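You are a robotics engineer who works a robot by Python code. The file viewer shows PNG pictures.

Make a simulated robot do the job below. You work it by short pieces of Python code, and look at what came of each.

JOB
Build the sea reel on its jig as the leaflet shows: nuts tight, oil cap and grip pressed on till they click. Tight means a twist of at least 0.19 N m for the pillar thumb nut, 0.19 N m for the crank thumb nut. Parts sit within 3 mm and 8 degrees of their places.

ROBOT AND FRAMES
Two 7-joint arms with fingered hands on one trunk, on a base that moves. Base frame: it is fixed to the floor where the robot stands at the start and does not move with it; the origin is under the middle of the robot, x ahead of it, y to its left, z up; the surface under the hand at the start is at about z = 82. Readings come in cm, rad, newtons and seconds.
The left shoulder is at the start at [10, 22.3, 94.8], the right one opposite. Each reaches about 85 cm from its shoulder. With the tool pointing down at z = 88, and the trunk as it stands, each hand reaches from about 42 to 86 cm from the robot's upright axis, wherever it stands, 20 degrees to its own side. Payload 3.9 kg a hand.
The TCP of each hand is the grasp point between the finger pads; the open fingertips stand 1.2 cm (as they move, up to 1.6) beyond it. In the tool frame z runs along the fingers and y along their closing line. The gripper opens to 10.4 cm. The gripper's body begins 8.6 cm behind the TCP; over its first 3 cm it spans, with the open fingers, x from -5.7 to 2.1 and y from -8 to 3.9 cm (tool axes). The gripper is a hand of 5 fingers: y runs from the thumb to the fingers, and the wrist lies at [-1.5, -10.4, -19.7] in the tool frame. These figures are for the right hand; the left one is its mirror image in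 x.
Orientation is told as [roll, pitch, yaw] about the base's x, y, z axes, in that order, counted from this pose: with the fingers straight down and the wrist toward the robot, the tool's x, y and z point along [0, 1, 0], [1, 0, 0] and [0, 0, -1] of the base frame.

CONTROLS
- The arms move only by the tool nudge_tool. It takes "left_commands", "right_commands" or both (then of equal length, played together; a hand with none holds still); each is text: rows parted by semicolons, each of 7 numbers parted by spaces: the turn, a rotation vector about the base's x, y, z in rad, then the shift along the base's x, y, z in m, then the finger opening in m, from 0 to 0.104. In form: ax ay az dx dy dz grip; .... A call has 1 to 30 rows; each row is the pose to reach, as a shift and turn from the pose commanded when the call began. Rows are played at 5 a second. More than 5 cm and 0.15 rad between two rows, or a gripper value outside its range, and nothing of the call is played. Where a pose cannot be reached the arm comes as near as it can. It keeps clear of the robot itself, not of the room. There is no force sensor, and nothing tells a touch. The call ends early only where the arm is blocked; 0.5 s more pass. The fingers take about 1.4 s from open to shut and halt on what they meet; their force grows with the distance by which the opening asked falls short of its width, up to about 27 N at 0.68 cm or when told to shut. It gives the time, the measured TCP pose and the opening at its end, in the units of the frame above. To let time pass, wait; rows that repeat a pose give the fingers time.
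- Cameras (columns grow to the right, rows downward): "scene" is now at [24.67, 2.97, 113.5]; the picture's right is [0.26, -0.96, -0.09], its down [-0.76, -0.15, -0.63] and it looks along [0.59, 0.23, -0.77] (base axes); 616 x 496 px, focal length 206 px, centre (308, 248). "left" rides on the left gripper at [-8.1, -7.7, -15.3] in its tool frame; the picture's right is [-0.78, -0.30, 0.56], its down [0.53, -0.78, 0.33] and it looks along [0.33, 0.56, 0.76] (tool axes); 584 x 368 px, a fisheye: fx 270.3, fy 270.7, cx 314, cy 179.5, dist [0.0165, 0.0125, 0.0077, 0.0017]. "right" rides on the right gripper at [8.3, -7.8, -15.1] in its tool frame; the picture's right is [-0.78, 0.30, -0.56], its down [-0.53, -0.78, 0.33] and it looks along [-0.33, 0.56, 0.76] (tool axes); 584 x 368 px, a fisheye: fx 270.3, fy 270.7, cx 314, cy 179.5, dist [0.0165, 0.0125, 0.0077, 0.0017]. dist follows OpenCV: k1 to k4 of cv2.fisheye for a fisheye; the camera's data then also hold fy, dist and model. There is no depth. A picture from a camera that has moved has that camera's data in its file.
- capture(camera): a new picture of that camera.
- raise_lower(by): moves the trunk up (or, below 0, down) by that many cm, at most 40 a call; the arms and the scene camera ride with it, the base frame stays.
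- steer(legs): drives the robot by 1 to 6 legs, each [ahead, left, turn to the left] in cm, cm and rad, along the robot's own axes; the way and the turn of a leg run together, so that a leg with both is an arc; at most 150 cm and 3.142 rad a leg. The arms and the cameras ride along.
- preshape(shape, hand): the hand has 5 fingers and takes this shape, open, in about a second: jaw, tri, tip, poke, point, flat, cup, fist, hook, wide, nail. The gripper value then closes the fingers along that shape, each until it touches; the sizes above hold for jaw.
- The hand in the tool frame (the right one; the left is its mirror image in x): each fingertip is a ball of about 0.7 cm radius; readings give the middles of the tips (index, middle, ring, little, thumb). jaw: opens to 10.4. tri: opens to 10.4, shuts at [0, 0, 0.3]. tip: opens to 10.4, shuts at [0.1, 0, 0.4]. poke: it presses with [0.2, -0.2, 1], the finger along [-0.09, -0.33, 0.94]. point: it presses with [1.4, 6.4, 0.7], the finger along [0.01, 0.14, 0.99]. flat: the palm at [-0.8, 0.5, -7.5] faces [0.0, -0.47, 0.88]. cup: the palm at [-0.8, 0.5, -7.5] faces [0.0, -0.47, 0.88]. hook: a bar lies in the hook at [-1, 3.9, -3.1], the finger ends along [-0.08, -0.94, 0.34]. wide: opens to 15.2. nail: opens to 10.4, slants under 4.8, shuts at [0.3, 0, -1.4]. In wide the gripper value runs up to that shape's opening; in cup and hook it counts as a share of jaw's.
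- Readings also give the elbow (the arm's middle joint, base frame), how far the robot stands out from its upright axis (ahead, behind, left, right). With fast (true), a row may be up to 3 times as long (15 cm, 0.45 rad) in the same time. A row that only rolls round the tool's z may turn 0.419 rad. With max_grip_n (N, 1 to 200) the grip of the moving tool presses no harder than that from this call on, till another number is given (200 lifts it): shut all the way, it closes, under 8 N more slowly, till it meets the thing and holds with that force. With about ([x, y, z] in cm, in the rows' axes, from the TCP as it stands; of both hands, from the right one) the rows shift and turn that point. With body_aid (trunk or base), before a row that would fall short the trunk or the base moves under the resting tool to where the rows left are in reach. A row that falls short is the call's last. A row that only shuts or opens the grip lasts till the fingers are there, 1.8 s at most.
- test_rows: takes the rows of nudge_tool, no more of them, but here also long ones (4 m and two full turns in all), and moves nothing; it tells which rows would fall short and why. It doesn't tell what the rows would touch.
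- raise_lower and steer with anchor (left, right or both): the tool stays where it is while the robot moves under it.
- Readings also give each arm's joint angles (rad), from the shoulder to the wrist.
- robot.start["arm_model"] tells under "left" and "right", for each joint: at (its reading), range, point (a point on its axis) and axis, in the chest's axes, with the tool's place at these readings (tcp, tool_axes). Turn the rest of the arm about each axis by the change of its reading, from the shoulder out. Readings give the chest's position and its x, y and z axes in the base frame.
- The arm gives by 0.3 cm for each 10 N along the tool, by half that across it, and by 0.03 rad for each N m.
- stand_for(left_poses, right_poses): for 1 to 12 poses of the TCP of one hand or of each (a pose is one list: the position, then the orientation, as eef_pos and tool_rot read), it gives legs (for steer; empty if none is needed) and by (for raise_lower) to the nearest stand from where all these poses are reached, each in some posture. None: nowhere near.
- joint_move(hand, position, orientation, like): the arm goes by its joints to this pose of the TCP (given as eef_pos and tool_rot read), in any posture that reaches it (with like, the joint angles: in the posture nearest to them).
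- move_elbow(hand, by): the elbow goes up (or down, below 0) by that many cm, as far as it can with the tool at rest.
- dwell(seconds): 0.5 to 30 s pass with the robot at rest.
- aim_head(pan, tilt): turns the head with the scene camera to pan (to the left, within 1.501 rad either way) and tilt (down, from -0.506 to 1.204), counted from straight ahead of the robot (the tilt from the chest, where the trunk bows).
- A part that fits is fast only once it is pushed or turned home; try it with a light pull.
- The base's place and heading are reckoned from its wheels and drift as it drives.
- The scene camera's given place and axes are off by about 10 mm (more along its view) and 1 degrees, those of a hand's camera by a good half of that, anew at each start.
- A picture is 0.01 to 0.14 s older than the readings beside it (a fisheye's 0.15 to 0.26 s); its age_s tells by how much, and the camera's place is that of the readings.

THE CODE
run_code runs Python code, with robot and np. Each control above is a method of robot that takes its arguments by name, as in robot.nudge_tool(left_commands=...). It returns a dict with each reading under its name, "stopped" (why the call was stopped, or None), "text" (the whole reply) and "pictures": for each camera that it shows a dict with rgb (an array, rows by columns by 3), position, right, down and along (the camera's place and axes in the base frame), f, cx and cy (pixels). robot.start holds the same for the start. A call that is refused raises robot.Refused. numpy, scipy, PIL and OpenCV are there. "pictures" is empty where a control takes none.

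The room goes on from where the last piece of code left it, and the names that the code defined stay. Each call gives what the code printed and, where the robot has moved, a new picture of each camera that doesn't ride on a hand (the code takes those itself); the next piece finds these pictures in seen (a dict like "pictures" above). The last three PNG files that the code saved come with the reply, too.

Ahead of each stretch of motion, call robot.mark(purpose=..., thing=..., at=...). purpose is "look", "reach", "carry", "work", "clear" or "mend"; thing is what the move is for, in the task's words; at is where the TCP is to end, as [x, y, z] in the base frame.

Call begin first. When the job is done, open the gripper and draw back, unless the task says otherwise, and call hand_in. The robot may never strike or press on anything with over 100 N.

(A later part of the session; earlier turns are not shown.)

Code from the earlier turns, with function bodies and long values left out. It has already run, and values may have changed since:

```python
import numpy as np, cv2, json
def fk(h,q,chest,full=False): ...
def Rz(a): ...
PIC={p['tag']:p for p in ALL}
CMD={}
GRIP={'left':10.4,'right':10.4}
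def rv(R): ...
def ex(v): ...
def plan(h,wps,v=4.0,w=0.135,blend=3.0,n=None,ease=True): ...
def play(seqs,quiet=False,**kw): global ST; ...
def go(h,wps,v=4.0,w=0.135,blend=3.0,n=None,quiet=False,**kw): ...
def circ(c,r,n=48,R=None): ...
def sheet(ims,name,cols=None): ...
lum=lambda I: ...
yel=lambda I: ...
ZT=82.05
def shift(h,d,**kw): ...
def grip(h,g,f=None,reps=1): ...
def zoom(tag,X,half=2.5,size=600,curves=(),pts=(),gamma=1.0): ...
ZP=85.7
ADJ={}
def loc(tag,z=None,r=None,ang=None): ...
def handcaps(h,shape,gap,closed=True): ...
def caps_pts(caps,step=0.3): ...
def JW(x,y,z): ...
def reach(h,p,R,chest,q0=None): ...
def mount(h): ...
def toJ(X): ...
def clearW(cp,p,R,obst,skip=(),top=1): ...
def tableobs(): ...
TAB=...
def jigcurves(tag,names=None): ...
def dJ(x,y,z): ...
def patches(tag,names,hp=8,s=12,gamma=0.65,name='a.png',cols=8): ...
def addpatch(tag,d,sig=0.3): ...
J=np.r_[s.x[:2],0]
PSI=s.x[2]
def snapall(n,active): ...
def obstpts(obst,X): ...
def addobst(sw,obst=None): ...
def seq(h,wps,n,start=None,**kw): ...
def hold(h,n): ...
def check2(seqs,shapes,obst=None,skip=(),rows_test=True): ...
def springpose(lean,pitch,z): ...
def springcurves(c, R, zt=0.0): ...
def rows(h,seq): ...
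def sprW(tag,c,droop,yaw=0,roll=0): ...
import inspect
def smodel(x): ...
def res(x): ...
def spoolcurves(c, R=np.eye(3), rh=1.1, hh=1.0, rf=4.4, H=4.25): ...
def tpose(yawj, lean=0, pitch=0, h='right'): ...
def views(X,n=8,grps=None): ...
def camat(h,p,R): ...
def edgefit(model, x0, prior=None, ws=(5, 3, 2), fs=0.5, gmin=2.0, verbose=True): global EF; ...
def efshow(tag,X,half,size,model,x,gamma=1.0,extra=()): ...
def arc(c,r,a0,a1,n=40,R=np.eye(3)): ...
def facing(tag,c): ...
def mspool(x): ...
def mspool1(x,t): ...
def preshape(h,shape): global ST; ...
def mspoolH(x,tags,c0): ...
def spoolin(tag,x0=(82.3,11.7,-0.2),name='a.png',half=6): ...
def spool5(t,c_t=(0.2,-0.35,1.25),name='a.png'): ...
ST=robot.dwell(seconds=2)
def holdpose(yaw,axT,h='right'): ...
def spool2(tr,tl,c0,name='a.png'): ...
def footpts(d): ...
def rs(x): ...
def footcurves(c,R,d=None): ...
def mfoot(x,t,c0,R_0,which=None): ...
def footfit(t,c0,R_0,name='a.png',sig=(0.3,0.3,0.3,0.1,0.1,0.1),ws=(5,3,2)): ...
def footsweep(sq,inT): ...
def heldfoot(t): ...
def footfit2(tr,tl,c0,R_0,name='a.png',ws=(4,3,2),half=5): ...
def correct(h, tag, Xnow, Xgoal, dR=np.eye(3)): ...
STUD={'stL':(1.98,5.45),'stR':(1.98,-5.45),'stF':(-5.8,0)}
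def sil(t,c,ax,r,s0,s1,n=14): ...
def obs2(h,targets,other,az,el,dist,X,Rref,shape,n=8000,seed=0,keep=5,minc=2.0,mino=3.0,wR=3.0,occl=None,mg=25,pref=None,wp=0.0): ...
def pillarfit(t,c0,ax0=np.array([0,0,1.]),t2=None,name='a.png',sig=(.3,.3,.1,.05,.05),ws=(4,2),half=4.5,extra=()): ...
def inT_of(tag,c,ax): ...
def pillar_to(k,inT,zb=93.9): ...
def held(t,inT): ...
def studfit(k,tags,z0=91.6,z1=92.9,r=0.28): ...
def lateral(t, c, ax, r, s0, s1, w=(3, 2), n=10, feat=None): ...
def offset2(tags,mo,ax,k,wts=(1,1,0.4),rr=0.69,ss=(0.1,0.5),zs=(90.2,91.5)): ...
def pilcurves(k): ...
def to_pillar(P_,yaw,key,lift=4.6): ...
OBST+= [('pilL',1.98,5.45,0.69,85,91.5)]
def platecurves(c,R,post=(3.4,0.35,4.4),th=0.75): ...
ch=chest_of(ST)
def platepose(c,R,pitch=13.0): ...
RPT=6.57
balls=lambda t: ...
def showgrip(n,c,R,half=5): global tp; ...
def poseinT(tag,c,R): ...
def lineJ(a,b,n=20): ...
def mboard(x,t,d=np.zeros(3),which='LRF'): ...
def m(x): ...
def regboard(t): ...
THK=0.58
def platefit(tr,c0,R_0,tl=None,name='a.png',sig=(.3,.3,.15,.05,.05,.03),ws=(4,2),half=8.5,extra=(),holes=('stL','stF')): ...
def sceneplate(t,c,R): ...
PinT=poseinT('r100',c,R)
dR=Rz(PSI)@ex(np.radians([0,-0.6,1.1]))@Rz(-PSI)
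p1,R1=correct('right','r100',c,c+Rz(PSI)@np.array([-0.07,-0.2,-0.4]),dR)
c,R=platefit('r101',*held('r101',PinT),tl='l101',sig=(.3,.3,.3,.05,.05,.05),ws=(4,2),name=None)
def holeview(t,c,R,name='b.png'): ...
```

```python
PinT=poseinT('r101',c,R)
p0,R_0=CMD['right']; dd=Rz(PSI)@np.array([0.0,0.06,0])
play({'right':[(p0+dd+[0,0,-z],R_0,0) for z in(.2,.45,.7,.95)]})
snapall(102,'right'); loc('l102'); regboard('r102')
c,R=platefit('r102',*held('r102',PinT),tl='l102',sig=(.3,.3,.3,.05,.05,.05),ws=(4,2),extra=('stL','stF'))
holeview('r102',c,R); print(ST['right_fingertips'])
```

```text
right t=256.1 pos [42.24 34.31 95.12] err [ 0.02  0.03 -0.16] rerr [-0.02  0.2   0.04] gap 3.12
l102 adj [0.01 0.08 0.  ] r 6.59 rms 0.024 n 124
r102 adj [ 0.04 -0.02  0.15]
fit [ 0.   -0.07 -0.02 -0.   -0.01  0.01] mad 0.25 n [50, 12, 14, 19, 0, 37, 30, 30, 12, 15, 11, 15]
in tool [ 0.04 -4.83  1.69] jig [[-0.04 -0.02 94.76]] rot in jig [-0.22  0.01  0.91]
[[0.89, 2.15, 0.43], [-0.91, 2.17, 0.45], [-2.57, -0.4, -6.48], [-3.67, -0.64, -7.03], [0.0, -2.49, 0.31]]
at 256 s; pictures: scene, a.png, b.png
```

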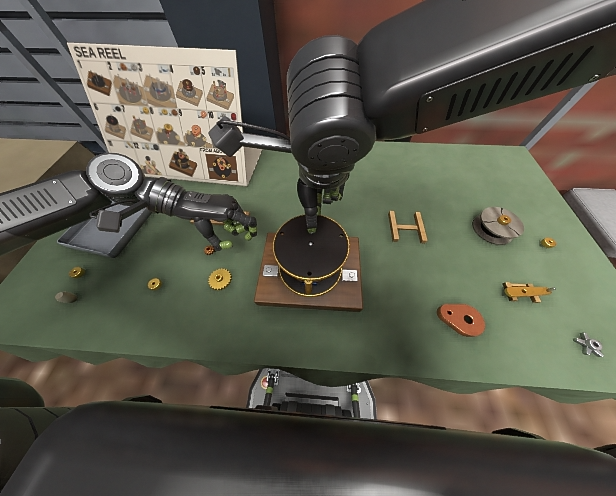

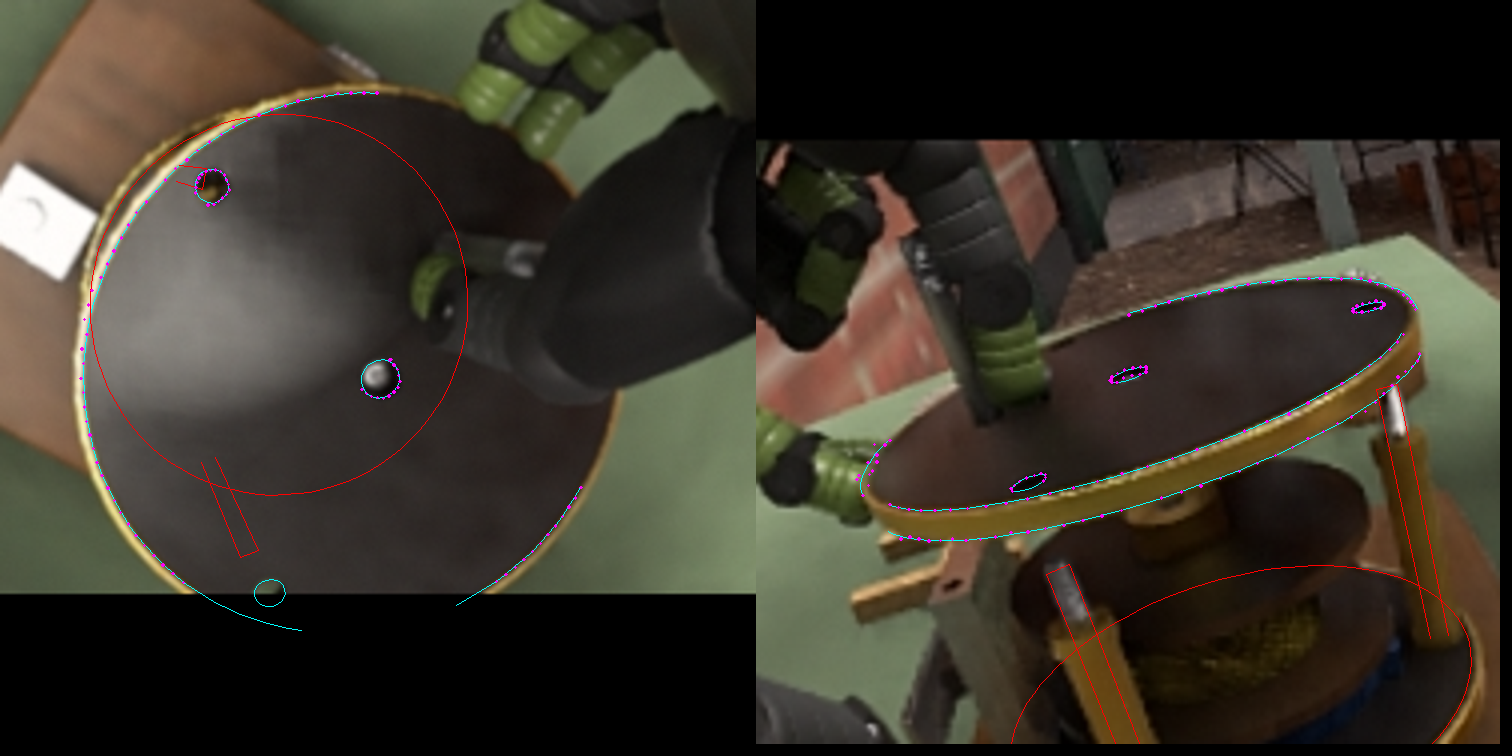

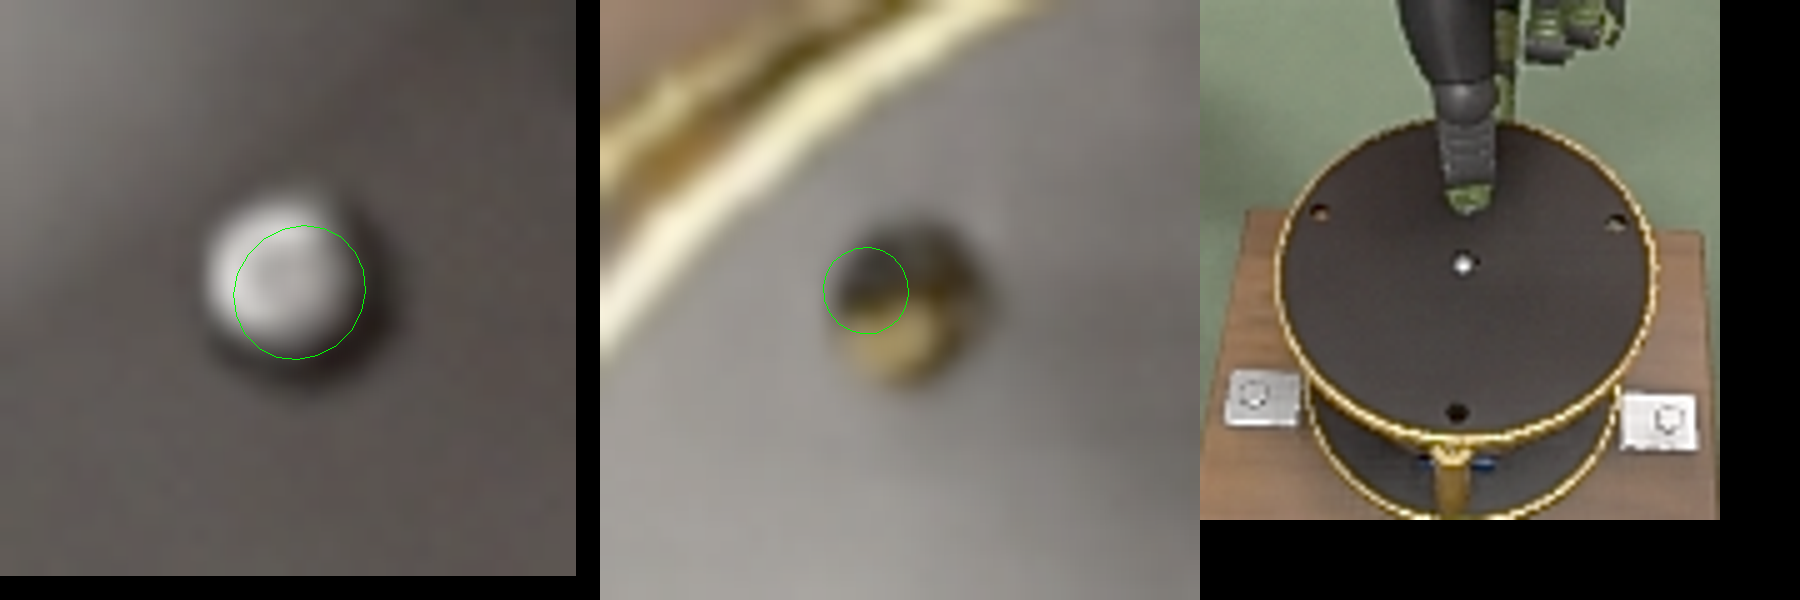

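```python
PinT=poseinT('r102',c,R)
dR=Rz(np.radians(-0.85))
p1,R1=correct('right','r102',c,c+Rz(PSI)@np.array([0.03,0.02,-0.8]),dR)
go('right',[(p1,R1)],n=3)
snapall(103,'right'); loc('l103'); regboard('r103')
c,R=platefit('r103',*held('r103',PinT),tl='l103',sig=(.3,.3,.3,.05,.05,.05),ws=(4,2),extra=('stL','stF'))
holeview('r103',c,R)
```

```text
right t=257.1 pos [42.23 34.13 94.21] err [-0.03 -0.1  -0.27] rerr [0.01 0.09 0.32] gap 3.12
l103 adj [0.03 0.11 0.  ] r 6.59 rms 0.021 n 129
r103 adj [0.   0.1  0.16]
fit [ 0.01  0.01  0.01  0.    0.   -0.  ] mad 0.26 n [50, 12, 4, 16, 1, 38, 30, 30, 11, 7, 12, 15]
in tool [ 0.04 -4.82  1.68] jig [[-0.   -0.03 93.85]] rot in jig [-0.13  0.13  0.18]
at 257 s; pictures: scene, a.png, b.png
```

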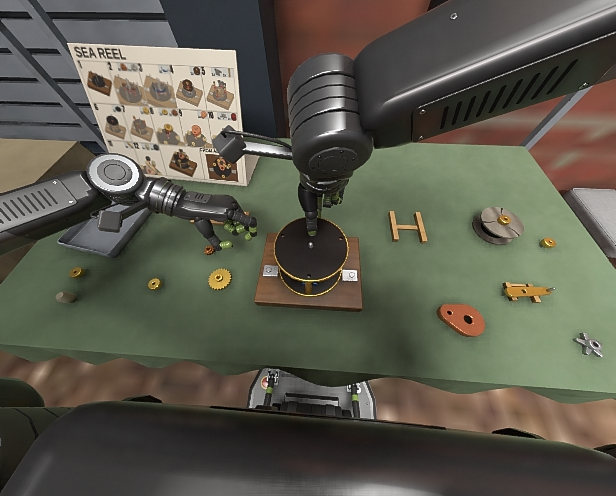

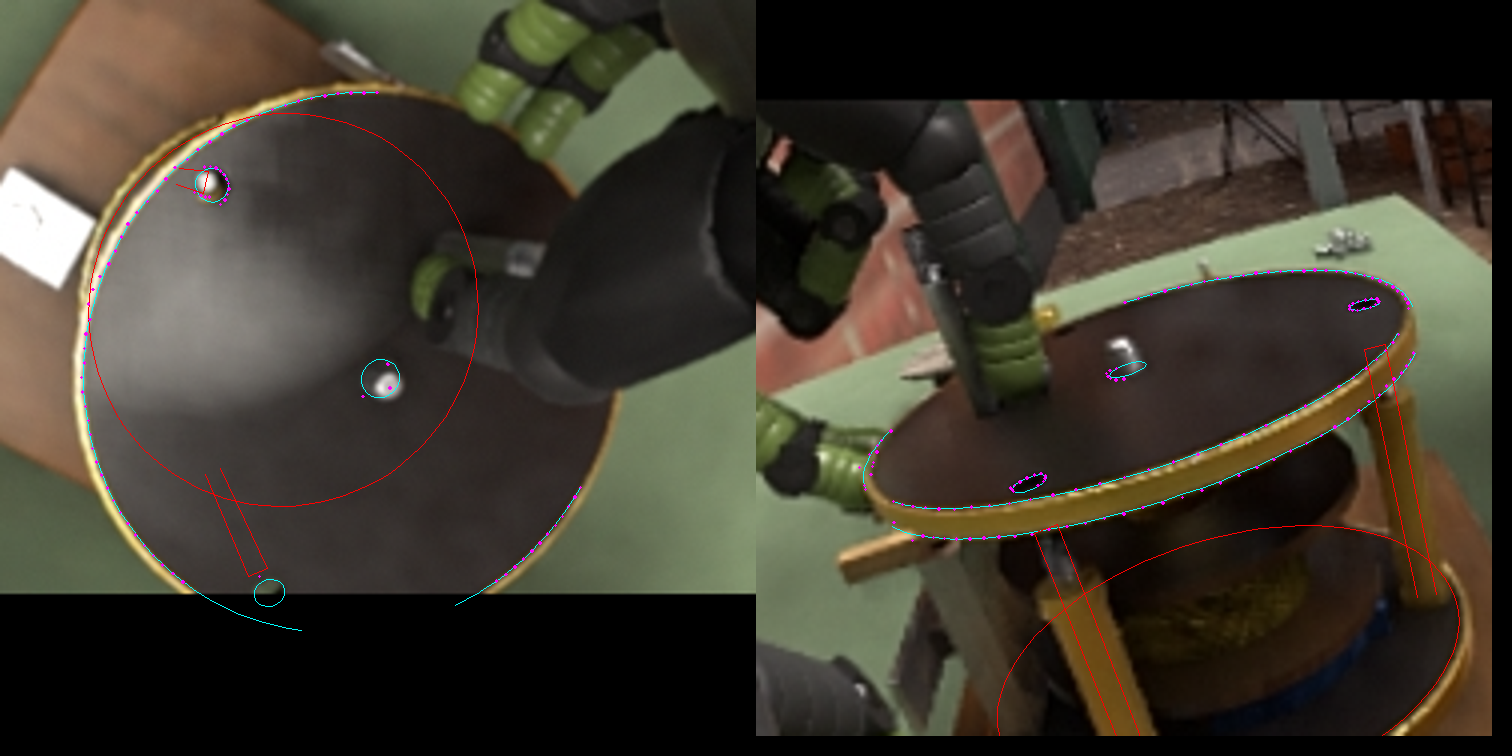

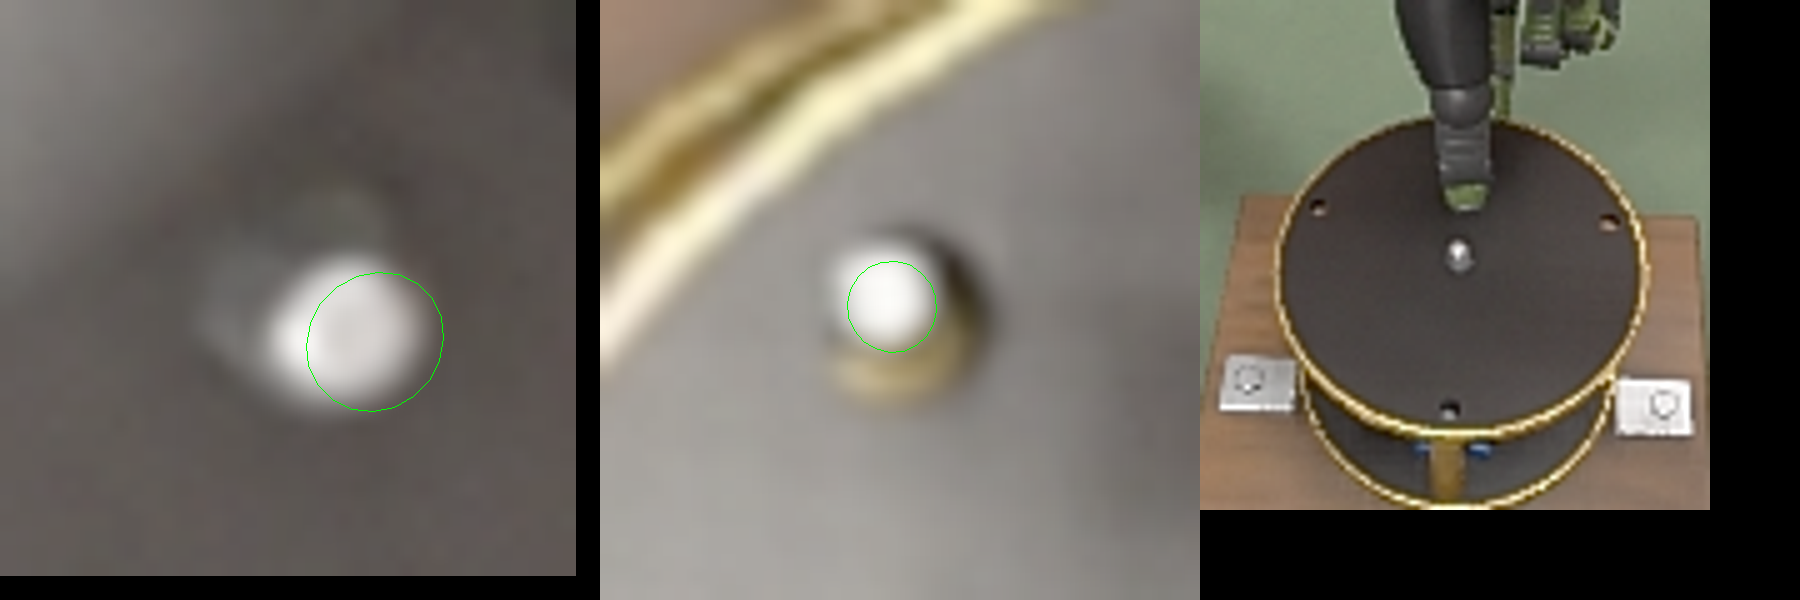

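```python
PinT=poseinT('r103',c,R)
p0,R_0=CMD['right']
play({'right':[(p0+[0,0,-z],R_0,0) for z in(.2,.4,.6,.8)]})
snapall(104,'right'); loc('l104'); regboard('r104')
c,R=platefit('r104',*held('r104',PinT),tl='l104',sig=(.3,.3,.3,.05,.05,.05),ws=(4,2),extra=('stL','stF'))
```

```text
right t=258.2 pos [42.2  34.32 93.58] err [-0.06  0.09 -0.1 ] rerr [-0.01  0.2   0.32] gap 3.05
l104 adj [0.04 0.12 0.  ] r 6.59 rms 0.031 n 133
r104 adj [-0.01  0.02  0.09]
fit [-0.01  0.01 -0.01  0.   -0.   -0.  ] mad 0.34 n [50, 12, 6, 21, 5, 36, 30, 28, 12, 7, 13, 14]
in tool [ 0.05 -4.82  1.69] jig [[-0.02 -0.02 93.08]] rot in jig [-0.08  0.1   0.04]
at 258 s; pictures: scene, a.png
```

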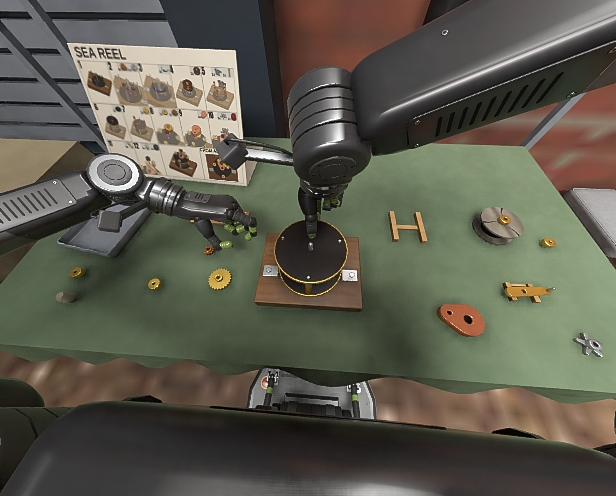

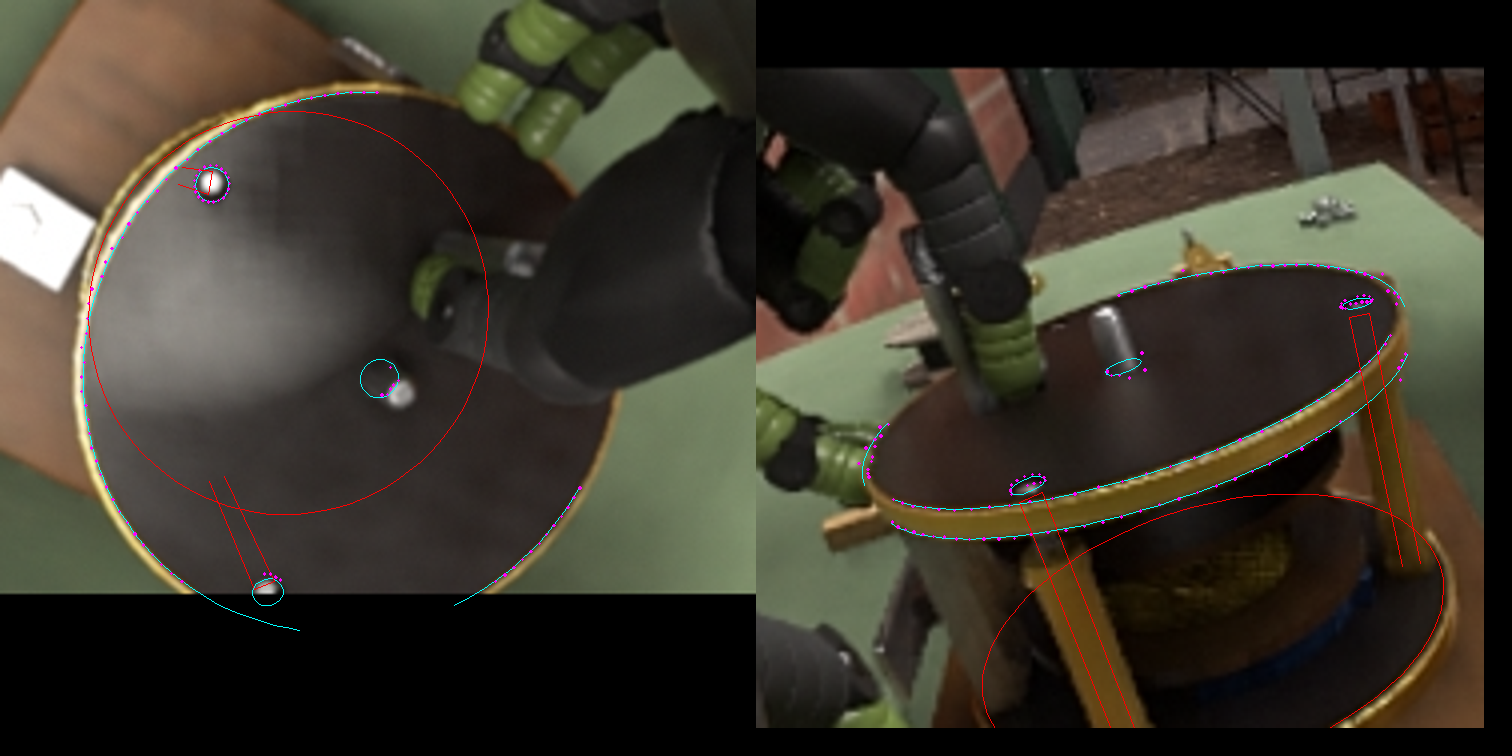

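```python
PinT=poseinT('r104',c,R)
shift('right',[0,0,-1.05],v=0.3)
robot.mark(purpose='clear',thing='top plate',at=list(map(float,CMD['right'][0]+[0,0,6])))
grip('right',4.5)
print(ST['right_fingertips'])
snapall(105,'right'); loc('l105'); regboard('r105')
c,R=platefit('r105',JW(0,0,92.1),Rz(PSI),tl='l105',sig=(.3,.3,.3,.05,.05,.05),ws=(4,2),extra=('stL','stF'))
Xn=np.array([26.2,66.2,82.8]); v=views(Xn,30); print(v)
sheet([zoom(t,Xn,2.5,480) for t in ('l75','l90','l5','l84','l91','l77')],'b.png',3)
```

```text
right t=259.5 pos [42.12 34.34 92.77] err [-0.14  0.11  0.14] rerr [0.01 0.09 0.32] gap 3.05
right t=261.1 pos [42.28 34.22 92.55] err [ 0.02 -0.01 -0.08] rerr [-0.1   0.36  0.28] gap 4.56
tips [0.88, 2.98, 0.37] [-0.01, -3.18, 0.25]
[[0.88, 2.98, 0.37], [-0.81, 3.0, 0.42], [-2.5, -0.59, -5.7], [-3.59, -0.76, -6.24], [-0.01, -3.18, 0.25]]
l105 adj [0.05 0.12 0.  ] r 6.58 rms 0.029 n 125
r105 adj [ 0.06 -0.03 -0.09]
fit [ 0.02 -0.03  0.01  0.   -0.   -0.01] mad 0.33 n [50, 11, 5, 15, 6, 34, 30, 30, 10, 9, 4, 13]
in tool [ 0.1  -4.88  1.48] jig [[ 0.01 -0.03 92.11]] rot in jig [ 0.13 -0.27 -0.87]
[(25.5, 'l84'), (25.6, 'l91'), (28.1, 'l85'), (28.3, 'l64'), (28.3, 'l65'), (28.3, 'l66'), (28.3, 'l67'), (28.3, 'l72'), (28.3, 'l73'), (28.3, 'l74'), (28.3, 'l75'), (28.4, 'l68'), (29.5, 'l77'), (43.2, 'r66'), (43.2, 'r67'), (44.0, 'r37'), (44.2, 'r36'), (44.6, 'r35'), (44.9, 'r38'), (45.0, 'r46'), (45.1, 'l1'), (45.1, 'r47'), (45.2, 'r45'), (46.0, 'r44'), (47.3, 'r65'), (48.0, 'r64'), (49.2, 'r43'), (49.3, 's15'), (49.4, 's16'), (49.4, 's17')]
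at 261 s; pictures: scene, a.png, b.png
```

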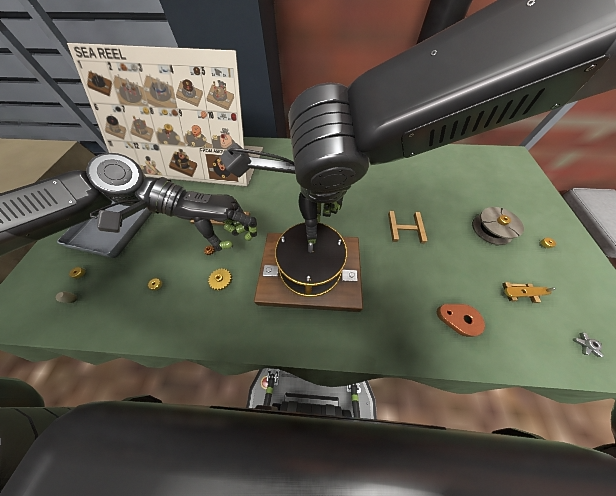

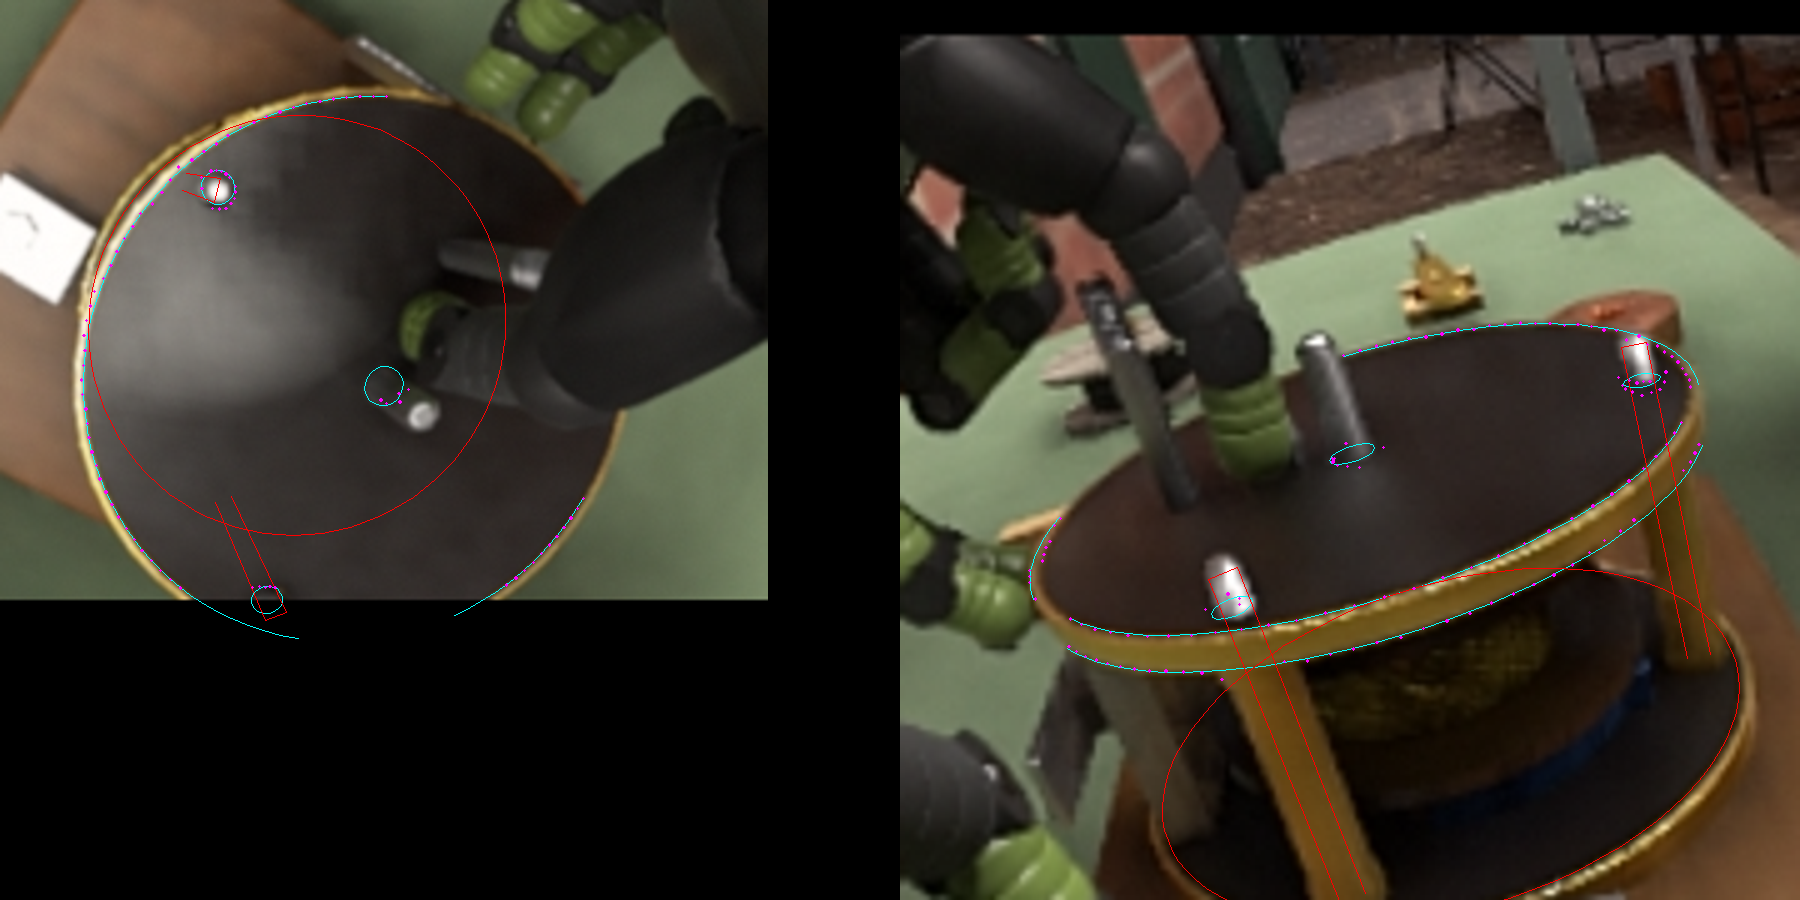

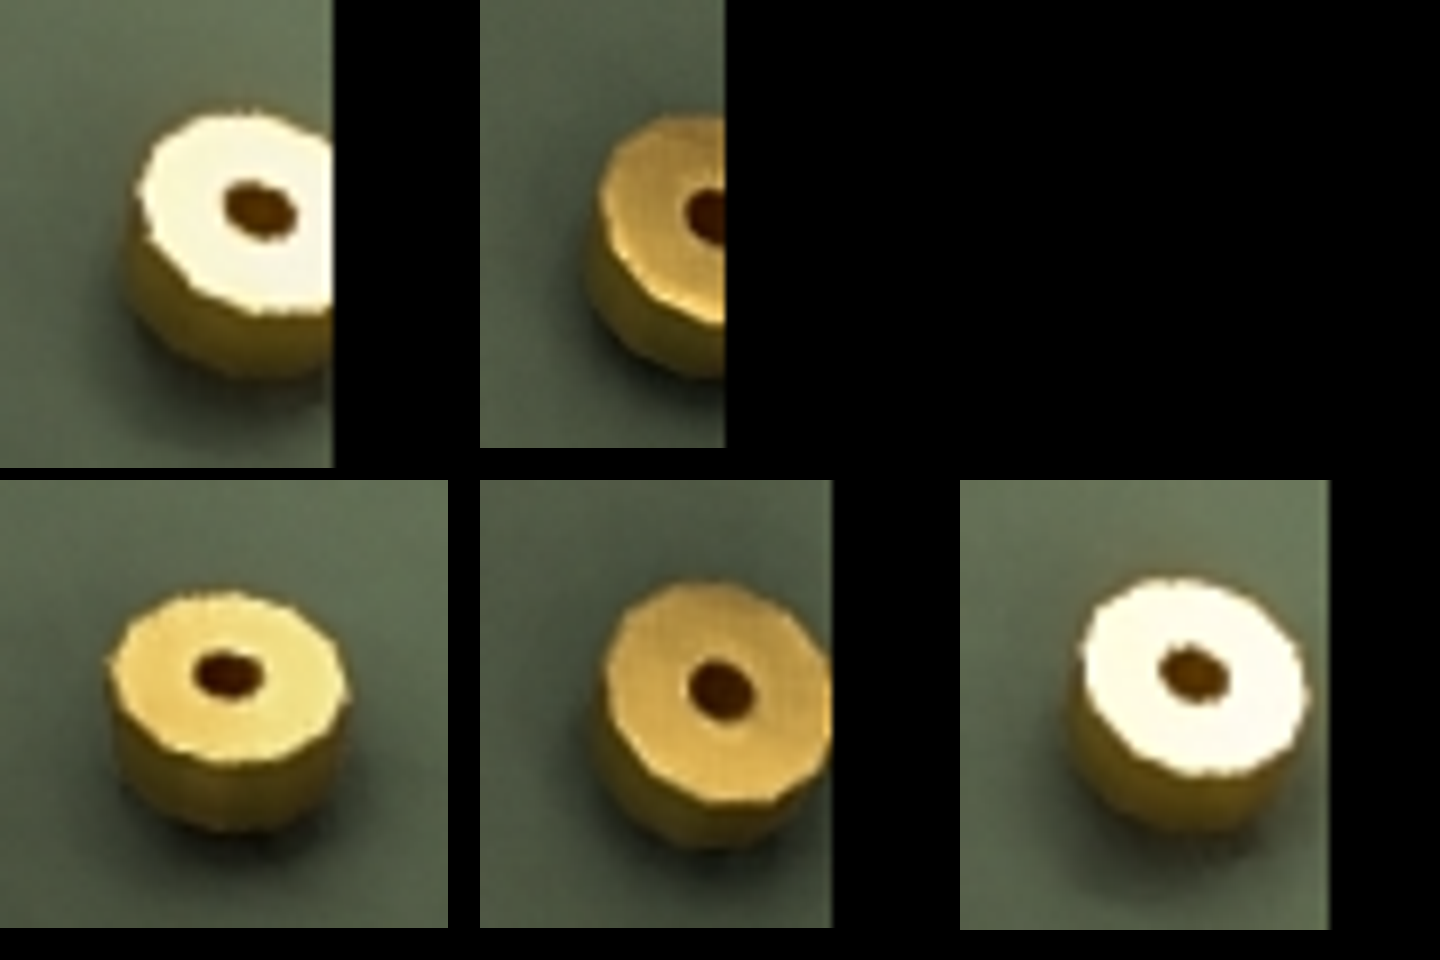

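```python
ZTP=92.11
OBST=[o for o in OBST if o[0] in('spindle','stL','stR','stF','plate','board','foot','blade','pilL','pilR','pilF')]
OBST=[(o[0],o[1],o[2],o[3],o[4],{'spindle':94.75,'stL':93.25,'stR':93.25,'stF':93.25}.get(o[0],o[5])) for o in OBST]+[('top',0,0,6.8,85,ZTP),('post',3.45,0,0.4,90,96.85)]
def nutmodel(t,c,R=np.eye(3),r=1.28,h=1.25,arcs=((80,280),(-60,60))):
    a=facing(t,c)-np.degrees(np.arctan2(R[1,0],R[0,0]))
    return [(t,circ(c,0.35,18,R),lum,1),(t,arc(c,r,a+arcs[0][0],a+arcs[0][1],24,R),None,0),(t,arc(c-h*R[:,2],r,a+arcs[1][0],a+arcs[1][1],16,R),None,0)]
for t in('l84','l91','l77'):
    m=lambda x:nutmodel(t,np.r_[x[:2],ZT+x[3]],r=x[2],h=x[3])
    x=edgefit(m,[26.2,66.2,1.3,1.25],ws=(4,2))
NB=np.r_[x[:2],ZT+x[3]]
for nm,X in (('C',np.array([57.5,-21.1,83.3])),('A',np.array([25,86,83.3])),('G',np.array([19,85,84.]))):
    print(nm,views(X,12))
sheet([zoom(t,np.array([57.5,-21.1,83.3]),3,400,pts=[(np.array([57.5,-21.1,83.3]),'red')]) for t in('r68','r69','r71','s105')]+[zoom(t,np.array([22,85.5,83.3]),7,400,pts=[(np.array([25,86,83.3]),'red'),(np.array([19,85,82.05]),'cyan')]) for t in('r64','r95','s105','s15')],'a.png',4)
for h in('left','right'):
  for k in STUD:
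    out=[]
    for yaw in (range(-220,100,20) if h=='left' else range(-40,220,20)):
        R=tpose(yaw,0,h=h); p=JW(*STUD[k],ZTP+1.3)
        cl=[clearW(caps_pts(handcaps(h,'tri',g),0.4),p,R,OBST,skip=(k,'top'))[0][0] for g in(2.4,3.8)]
        q,e=reach(h,p,R,ch)
        out.append('%d:%.1f/%.1f%s'%(yaw,cl[0],cl[1],'' if e<0.05 else 'X'))
    print(h,k,' '.join(out))
```

```text
fit [26.05 66.15  1.19  1.04] mad 0.17 n [19, 24, 15]
fit [26.06 66.23  1.23  1.01] mad 0.13 n [19, 15, 14]
fit [25.98 66.19  1.19  1.04] mad 0.21 n [19, 19, 15]
C [(19.3, 'r69'), (19.3, 'r70'), (21.2, 'r71'), (22.1, 'r68'), (47.4, 'r19'), (52.0, 's0'), (55.9, 'r0'), (64.1, 's19'), (65.0, 'l83'), (67.2, 'l82'), (67.4, 'l81'), (67.5, 'l79')]
A [(49.9, 'l1'), (61.3, 'r37'), (61.5, 'r36'), (61.7, 'r35'), (61.9, 'r38'), (66.6, 'r43'), (71.2, 's44'), (71.2, 's45'), (71.2, 's46'), (71.2, 's47'), (71.3, 's35'), (71.3, 's36')]
G [(49.2, 'l1'), (62.5, 'r37'), (62.6, 'r36'), (62.9, 'r35'), (63.1, 'r38'), (69.7, 's44'), (69.7, 's45'), (69.7, 's46'), (69.7, 's47'), (69.8, 's35'), (69.8, 's36'), (69.8, 's37')]
left stL -220:1.2/1.7 -200:1.2/1.7 -180:1.2/1.7 -160:1.1/1.1 -140:0.5/0.5 -120:0.9/0.9 -100:0.4/0.1 -80:0.4/-0.0 -60:1.2/0.9 -40:1.2/1.6 -20:1.2/1.7X 0:1.2/1.7 20:1.2/1.7 40:1.2/1.7 60:1.2/1.0 80:1.2/1.0
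left stR -220:1.2/1.7 -200:1.2/1.7 -180:1.2/1.7 -160:1.2/1.7 -140:1.2/1.7 -120:1.2/1.0 -100:1.2/0.7 -80:1.2/1.0 -60:1.2/1.0 -40:1.2/1.7 -20:1.2/1.6 0:0.7/0.7 20:0.7/0.7 40:0.9/0.9 60:0.2/-0.3 80:1.0/0.7
left stF -220:1.2/1.7 -200:1.2/1.4 -180:1.2/0.9 -160:1.2/1.4 -140:1.2/1.7 -120:1.2/1.7 -100:1.2/1.7 -80:1.2/1.7 -60:1.2/1.7X -40:1.2/1.6X -20:1.2/0.9X 0:1.2/1.2X 20:1.2/1.4 40:1.2/1.7 60:1.2/1.7 80:1.2/1.7
right stL -40:0.9/0.9 -20:0.7/0.7 0:0.7/0.7 20:1.2/1.6 40:1.2/1.7 60:1.2/1.0 80:1.2/1.0 100:1.2/0.7 120:1.2/1.0 140:1.2/1.7 160:1.2/1.7 180:1.2/1.7 200:1.2/1.7
right stR -40:1.2/1.7 -20:1.2/1.7 0:1.2/1.7 20:1.2/1.7 40:1.2/1.6 60:1.2/0.9 80:0.4/-0.0 100:0.4/0.1 120:0.9/0.9 140:0.5/0.5 160:1.1/1.1 180:1.2/1.7 200:1.2/1.7
right stF -40:1.2/1.7 -20:1.2/1.4 0:1.2/1.2 20:1.2/0.9 40:1.2/1.6X 60:1.2/1.7 80:1.2/1.7 100:1.2/1.7 120:1.2/1.7 140:1.2/1.7 160:1.2/1.4 180:1.2/0.9 200:1.2/1.4
at 261 s; pictures: a.png
```

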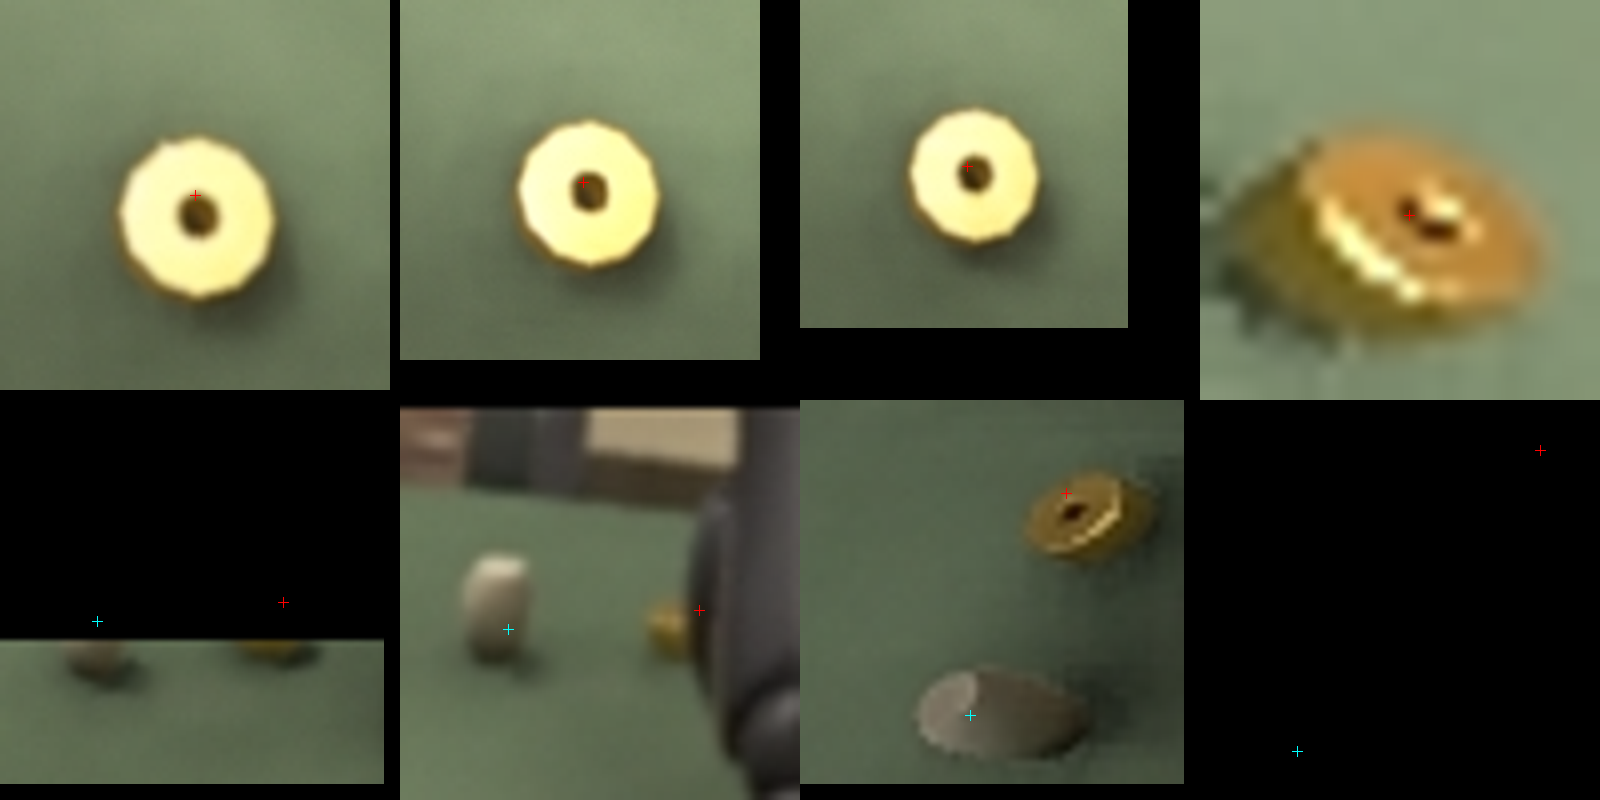

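```python
for t in('r68','r71','r69'):
    m=lambda x:nutmodel(t,np.r_[x[:2],ZT+1.1],r=x[2],h=1.1,arcs=((0,350),(-30,30)))[:2]
    x=edgefit(m,[57.35,-21.3,1.2],ws=(5,2))
NC=np.array([57.35,-21.25,ZT+1.1]); NB=np.array([26.05,66.2,ZT+1.1])
print([clearW(caps_pts(handcaps('left','tri',g)),*CMD['left'],OBST+tableobs(),top=2) for g in(3,6,10.4)])
TAB['nutB']=(tuple(NB[:2]),1.2,83.2); TAB['nutC']=(tuple(NC[:2]),1.2,83.2); TAB['spool2']=((59.65,-9.5),4.7,86.5); TAB['gear']=((30.8,52.85),2.8,83.6); TAB['pin']=((37.05,58.7),1.2,83.1)
pcT=np.array([0.0,-0.1,0.38])
RR=tpose(35); pR=np.r_[NC[:2],ZT+1.2+2.5]-RR@[0,-0.1,0]
RL=tpose(-95,h='left'); pL=np.r_[NB[:2],ZT+1.2+2.5]-RL@[0,-0.1,0]
p0,R_0=CMD['right']
s1=plan('right',[(p0+[0,0,5.8],R_0,4.5)],v=1.5,ease=False)
sR=s1+seq('right',[(p0+[2,-5,7],None,4.2),(pR+[-2,6,7],RR,3.8),(pR,RR,3.8)],None,start=s1[-1],v=4.6,blend=3)
g0=GRIP['left']; GRIP['left']=10.4
q0,Q0=CMD['left']
sL=plan('left',[(q0+[-3,5,3],ex(0.3*rv(RL@Q0.T))@Q0,7.5),(pL+[1,-2,3],RL,3.8),(pL,RL,3.8)],n=len(sR),blend=2); GRIP['left']=g0
check2({'left':sL,'right':sR},{'left':('tri',7),'right':('tri',4.5)})
for h,p,R in(('left',pL,RL),('right',pR,RR)):
    q,e=reach(h,p,R,ch); print(q,e,fk(h,q,ch,True)[2][3])
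```

```text
fit [ 57.62 -21.38   1.21] mad 0.29 n [19, 24]
fit [ 57.7  -21.19   1.21] mad 0.26 n [19, 24]
fit [ 57.66 -21.21   1.21] mad 0.28 n [19, 24]
[[(2.82, 'board', 'mtip'), (3.94, 'gear', 'ttip')], [(2.97, 'gear', 'ttip'), (3.26, 'board', 'mtip')], [(1.87, 'gear', 'ttip'), (2.47, 'top', 'itip')]]
19 rows {'left': (2.58, 'table', 'mtip', 18), 'right': (0.19, 'post', 'ttip', 0), 'both': (10.0, 0)}
every row is in reach
[ 1.68  1.76 -1.58  2.09  2.19 -1.39 -1.4 ] 3.645692796195233e-05 [ -3.36  79.71 106.94]
[ 2.64  1.57 -2.54  1.41  2.07 -1.09 -0.9 ] 0.00028102171357318123 [ 20.77 -27.69 106.64]
at 261 s; pictures: scene
```

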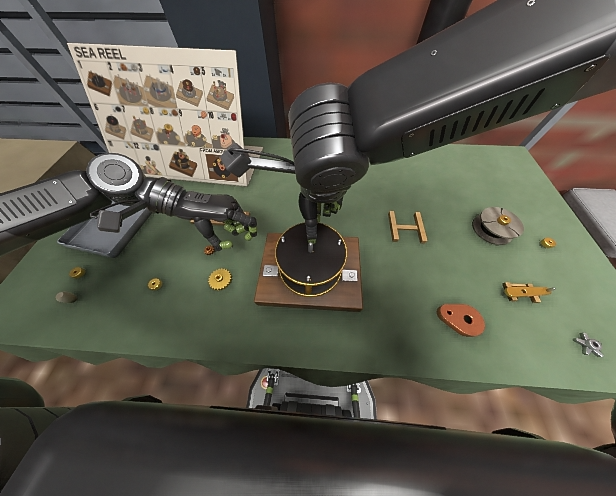

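```python
NC=np.array([57.66,-21.25,ZT+1.1]); TAB['nutC']=(tuple(NC[:2]),1.2,83.2)
pR=np.r_[NC[:2],ZT+1.2+2.5]-RR@[0,-0.1,0]
sR=s1+seq('right',[(p0+[2,-5,7],None,4.2),(pR+[-2,6,7],RR,3.8),(pR,RR,3.8)],None,start=s1[-1],v=4.6,blend=3)
robot.mark(purpose='reach',thing='pillar thumb nuts',at=list(map(float,pL-[0,0,2.5])))
preshape('left','tri')
play({'left':sL,'right':sR})
snapall(106,'right')
print(ST['left_fingertips'],ST['right_fingertips'])
def nuttable(t,X,name=None):
    m=lambda x:nutmodel(t,np.r_[x[:2],ZT+x[3]+x[4]],r=x[2],h=x[3])
    x=edgefit(m,[X[0],X[1],1.2,1.1,0],prior=lambda x:[(x[2]-1.19)/0.01,(x[3]-1.1)/0.2,x[4]/0.15],ws=(7,4,2))
    c=np.r_[x[:2],ZT+x[3]+x[4]]; pm,Rm=PIC[t]['tool']; print(t,'nut top in tool',Rm.T@(c-pm-ADJ.get(t,0)))
    return c,efshow(t,c,3.5,800,m,x)
cL,a=nuttable('l106',NB); cR,b=nuttable('r106',NC); sheet([a,b],'a.png')
```

```text
left tri 262.0 [ 0.05 -0.1   0.01] 9.6 [[-0.82, 5.76, 0.31], [0.85, 5.49, 0.39], [2.49, -0.65, -5.49], [3.65, -0.79, -6.23], [-0.08, -5.91, 0.11]]
left t=267.0 pos [26.17 65.88 85.73] err [ 0.11 -0.22 -0.02] rerr [ 0.    0.   -0.14] gap 3.82
right t=267.0 pos [ 57.53 -21.1   85.65] err [-0.2   0.08 -0.1 ] rerr [-0.04  0.04  0.15] gap 3.82
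[[-0.83, 2.56, 0.42], [0.91, 2.59, 0.4], [2.49, -0.65, -5.49], [3.67, -0.75, -6.14], [-0.02, -2.74, 0.3]] [[0.9, 2.63, 0.38], [-0.92, 2.65, 0.41], [-2.51, -0.71, -5.64], [-3.59, -0.76, -6.24], [0.07, -2.71, 0.32]]
fit [26.48 66.22  1.18  1.04 -0.06] mad 0.20 n [19, 24, 15]
l106 nut top in tool [ 0.26 -0.3   2.69]
fit [ 58.04 -21.14   1.2    0.27   0.07] mad 0.41 n [19, 24, 15]
r106 nut top in tool [-0.4   0.29  3.17]
at 267 s; pictures: scene, a.png
```

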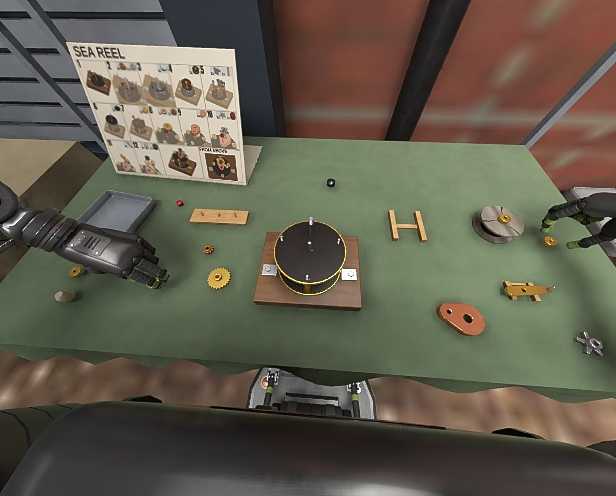

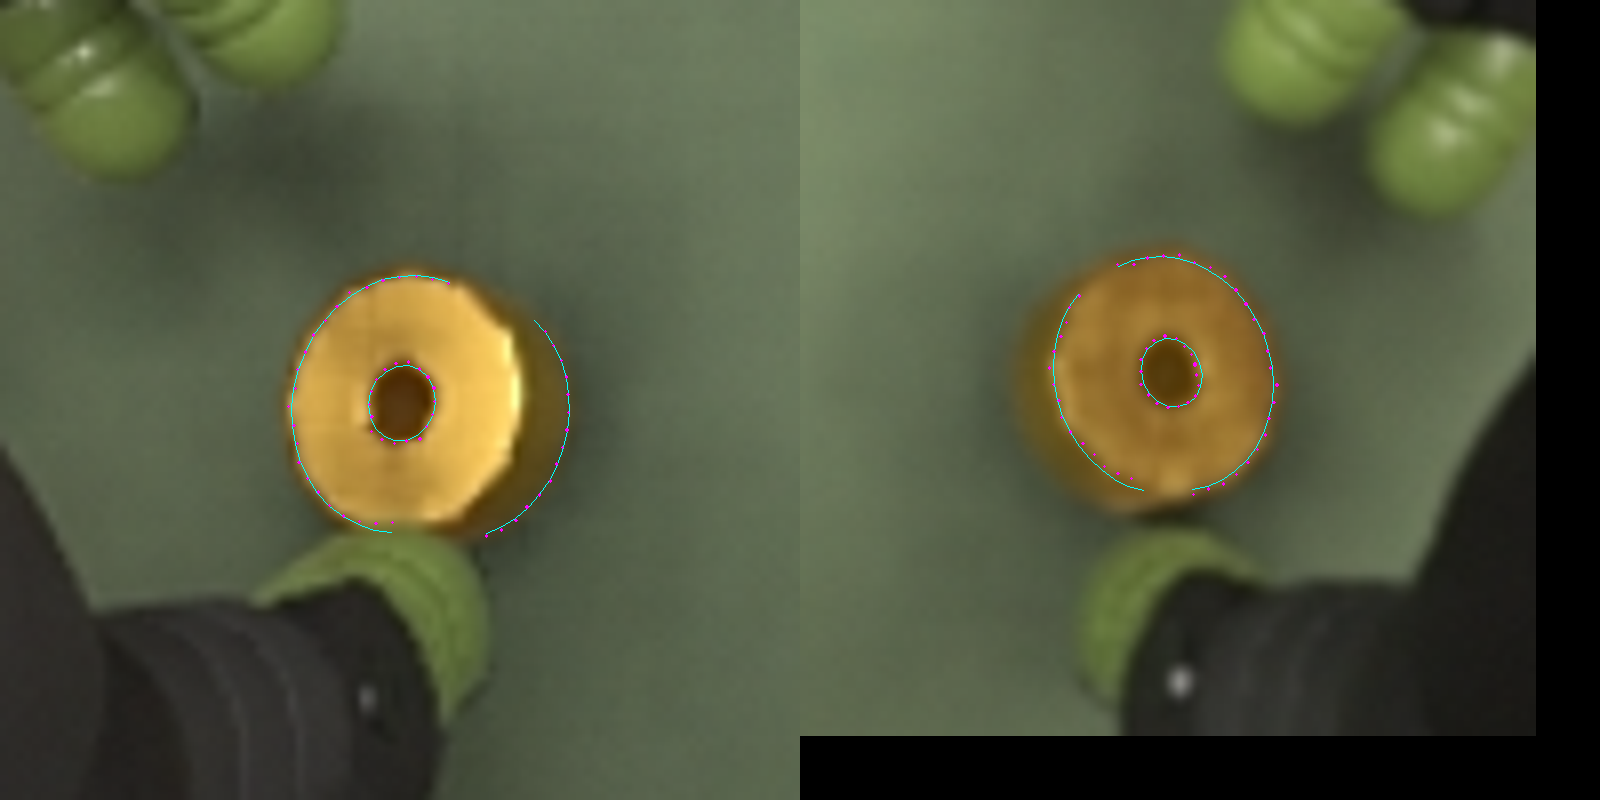

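```python
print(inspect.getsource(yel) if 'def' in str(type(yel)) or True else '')
redg=lambda I:(I[...,0]-I[...,1])/(I.sum(-1)+30)*400
def nutmodel(t,c,R=np.eye(3),r=1.25,h=1.2,arcs=((80,280),(-60,60)),feat=None):
    a=facing(t,c)-np.degrees(np.arctan2(R[1,0],R[0,0])); f=feat or yel
    return [(t,circ(c,0.35,18,R),lum,1),(t,arc(c,r,a+arcs[0][0],a+arcs[0][1],24,R),f,-1),(t,arc(c-h*R[:,2],r,a+arcs[1][0],a+arcs[1][1],16,R),f,-1)]
ims=[]
for t,X in(('l106',NB),('r106',NC),('l84',NB),('l77',NB)):
    m=lambda x:nutmodel(t,np.r_[x[:2],ZT+x[3]],r=x[2],h=x[3],feat=redg)
    x=edgefit(m,[X[0]+.2,X[1],1.25,1.2],ws=(5,3,2),gmin=0.5); ims.append(efshow(t,np.r_[x[:2],83],2.2,450,m,x))
sheet(ims,'a.png',4)
```

```text
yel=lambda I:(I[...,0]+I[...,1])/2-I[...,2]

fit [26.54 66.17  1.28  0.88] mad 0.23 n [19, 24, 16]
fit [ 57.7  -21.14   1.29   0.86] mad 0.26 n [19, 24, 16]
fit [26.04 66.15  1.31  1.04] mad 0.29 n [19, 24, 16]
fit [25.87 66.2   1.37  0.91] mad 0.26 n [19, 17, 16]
at 267 s; pictures: a.png
```

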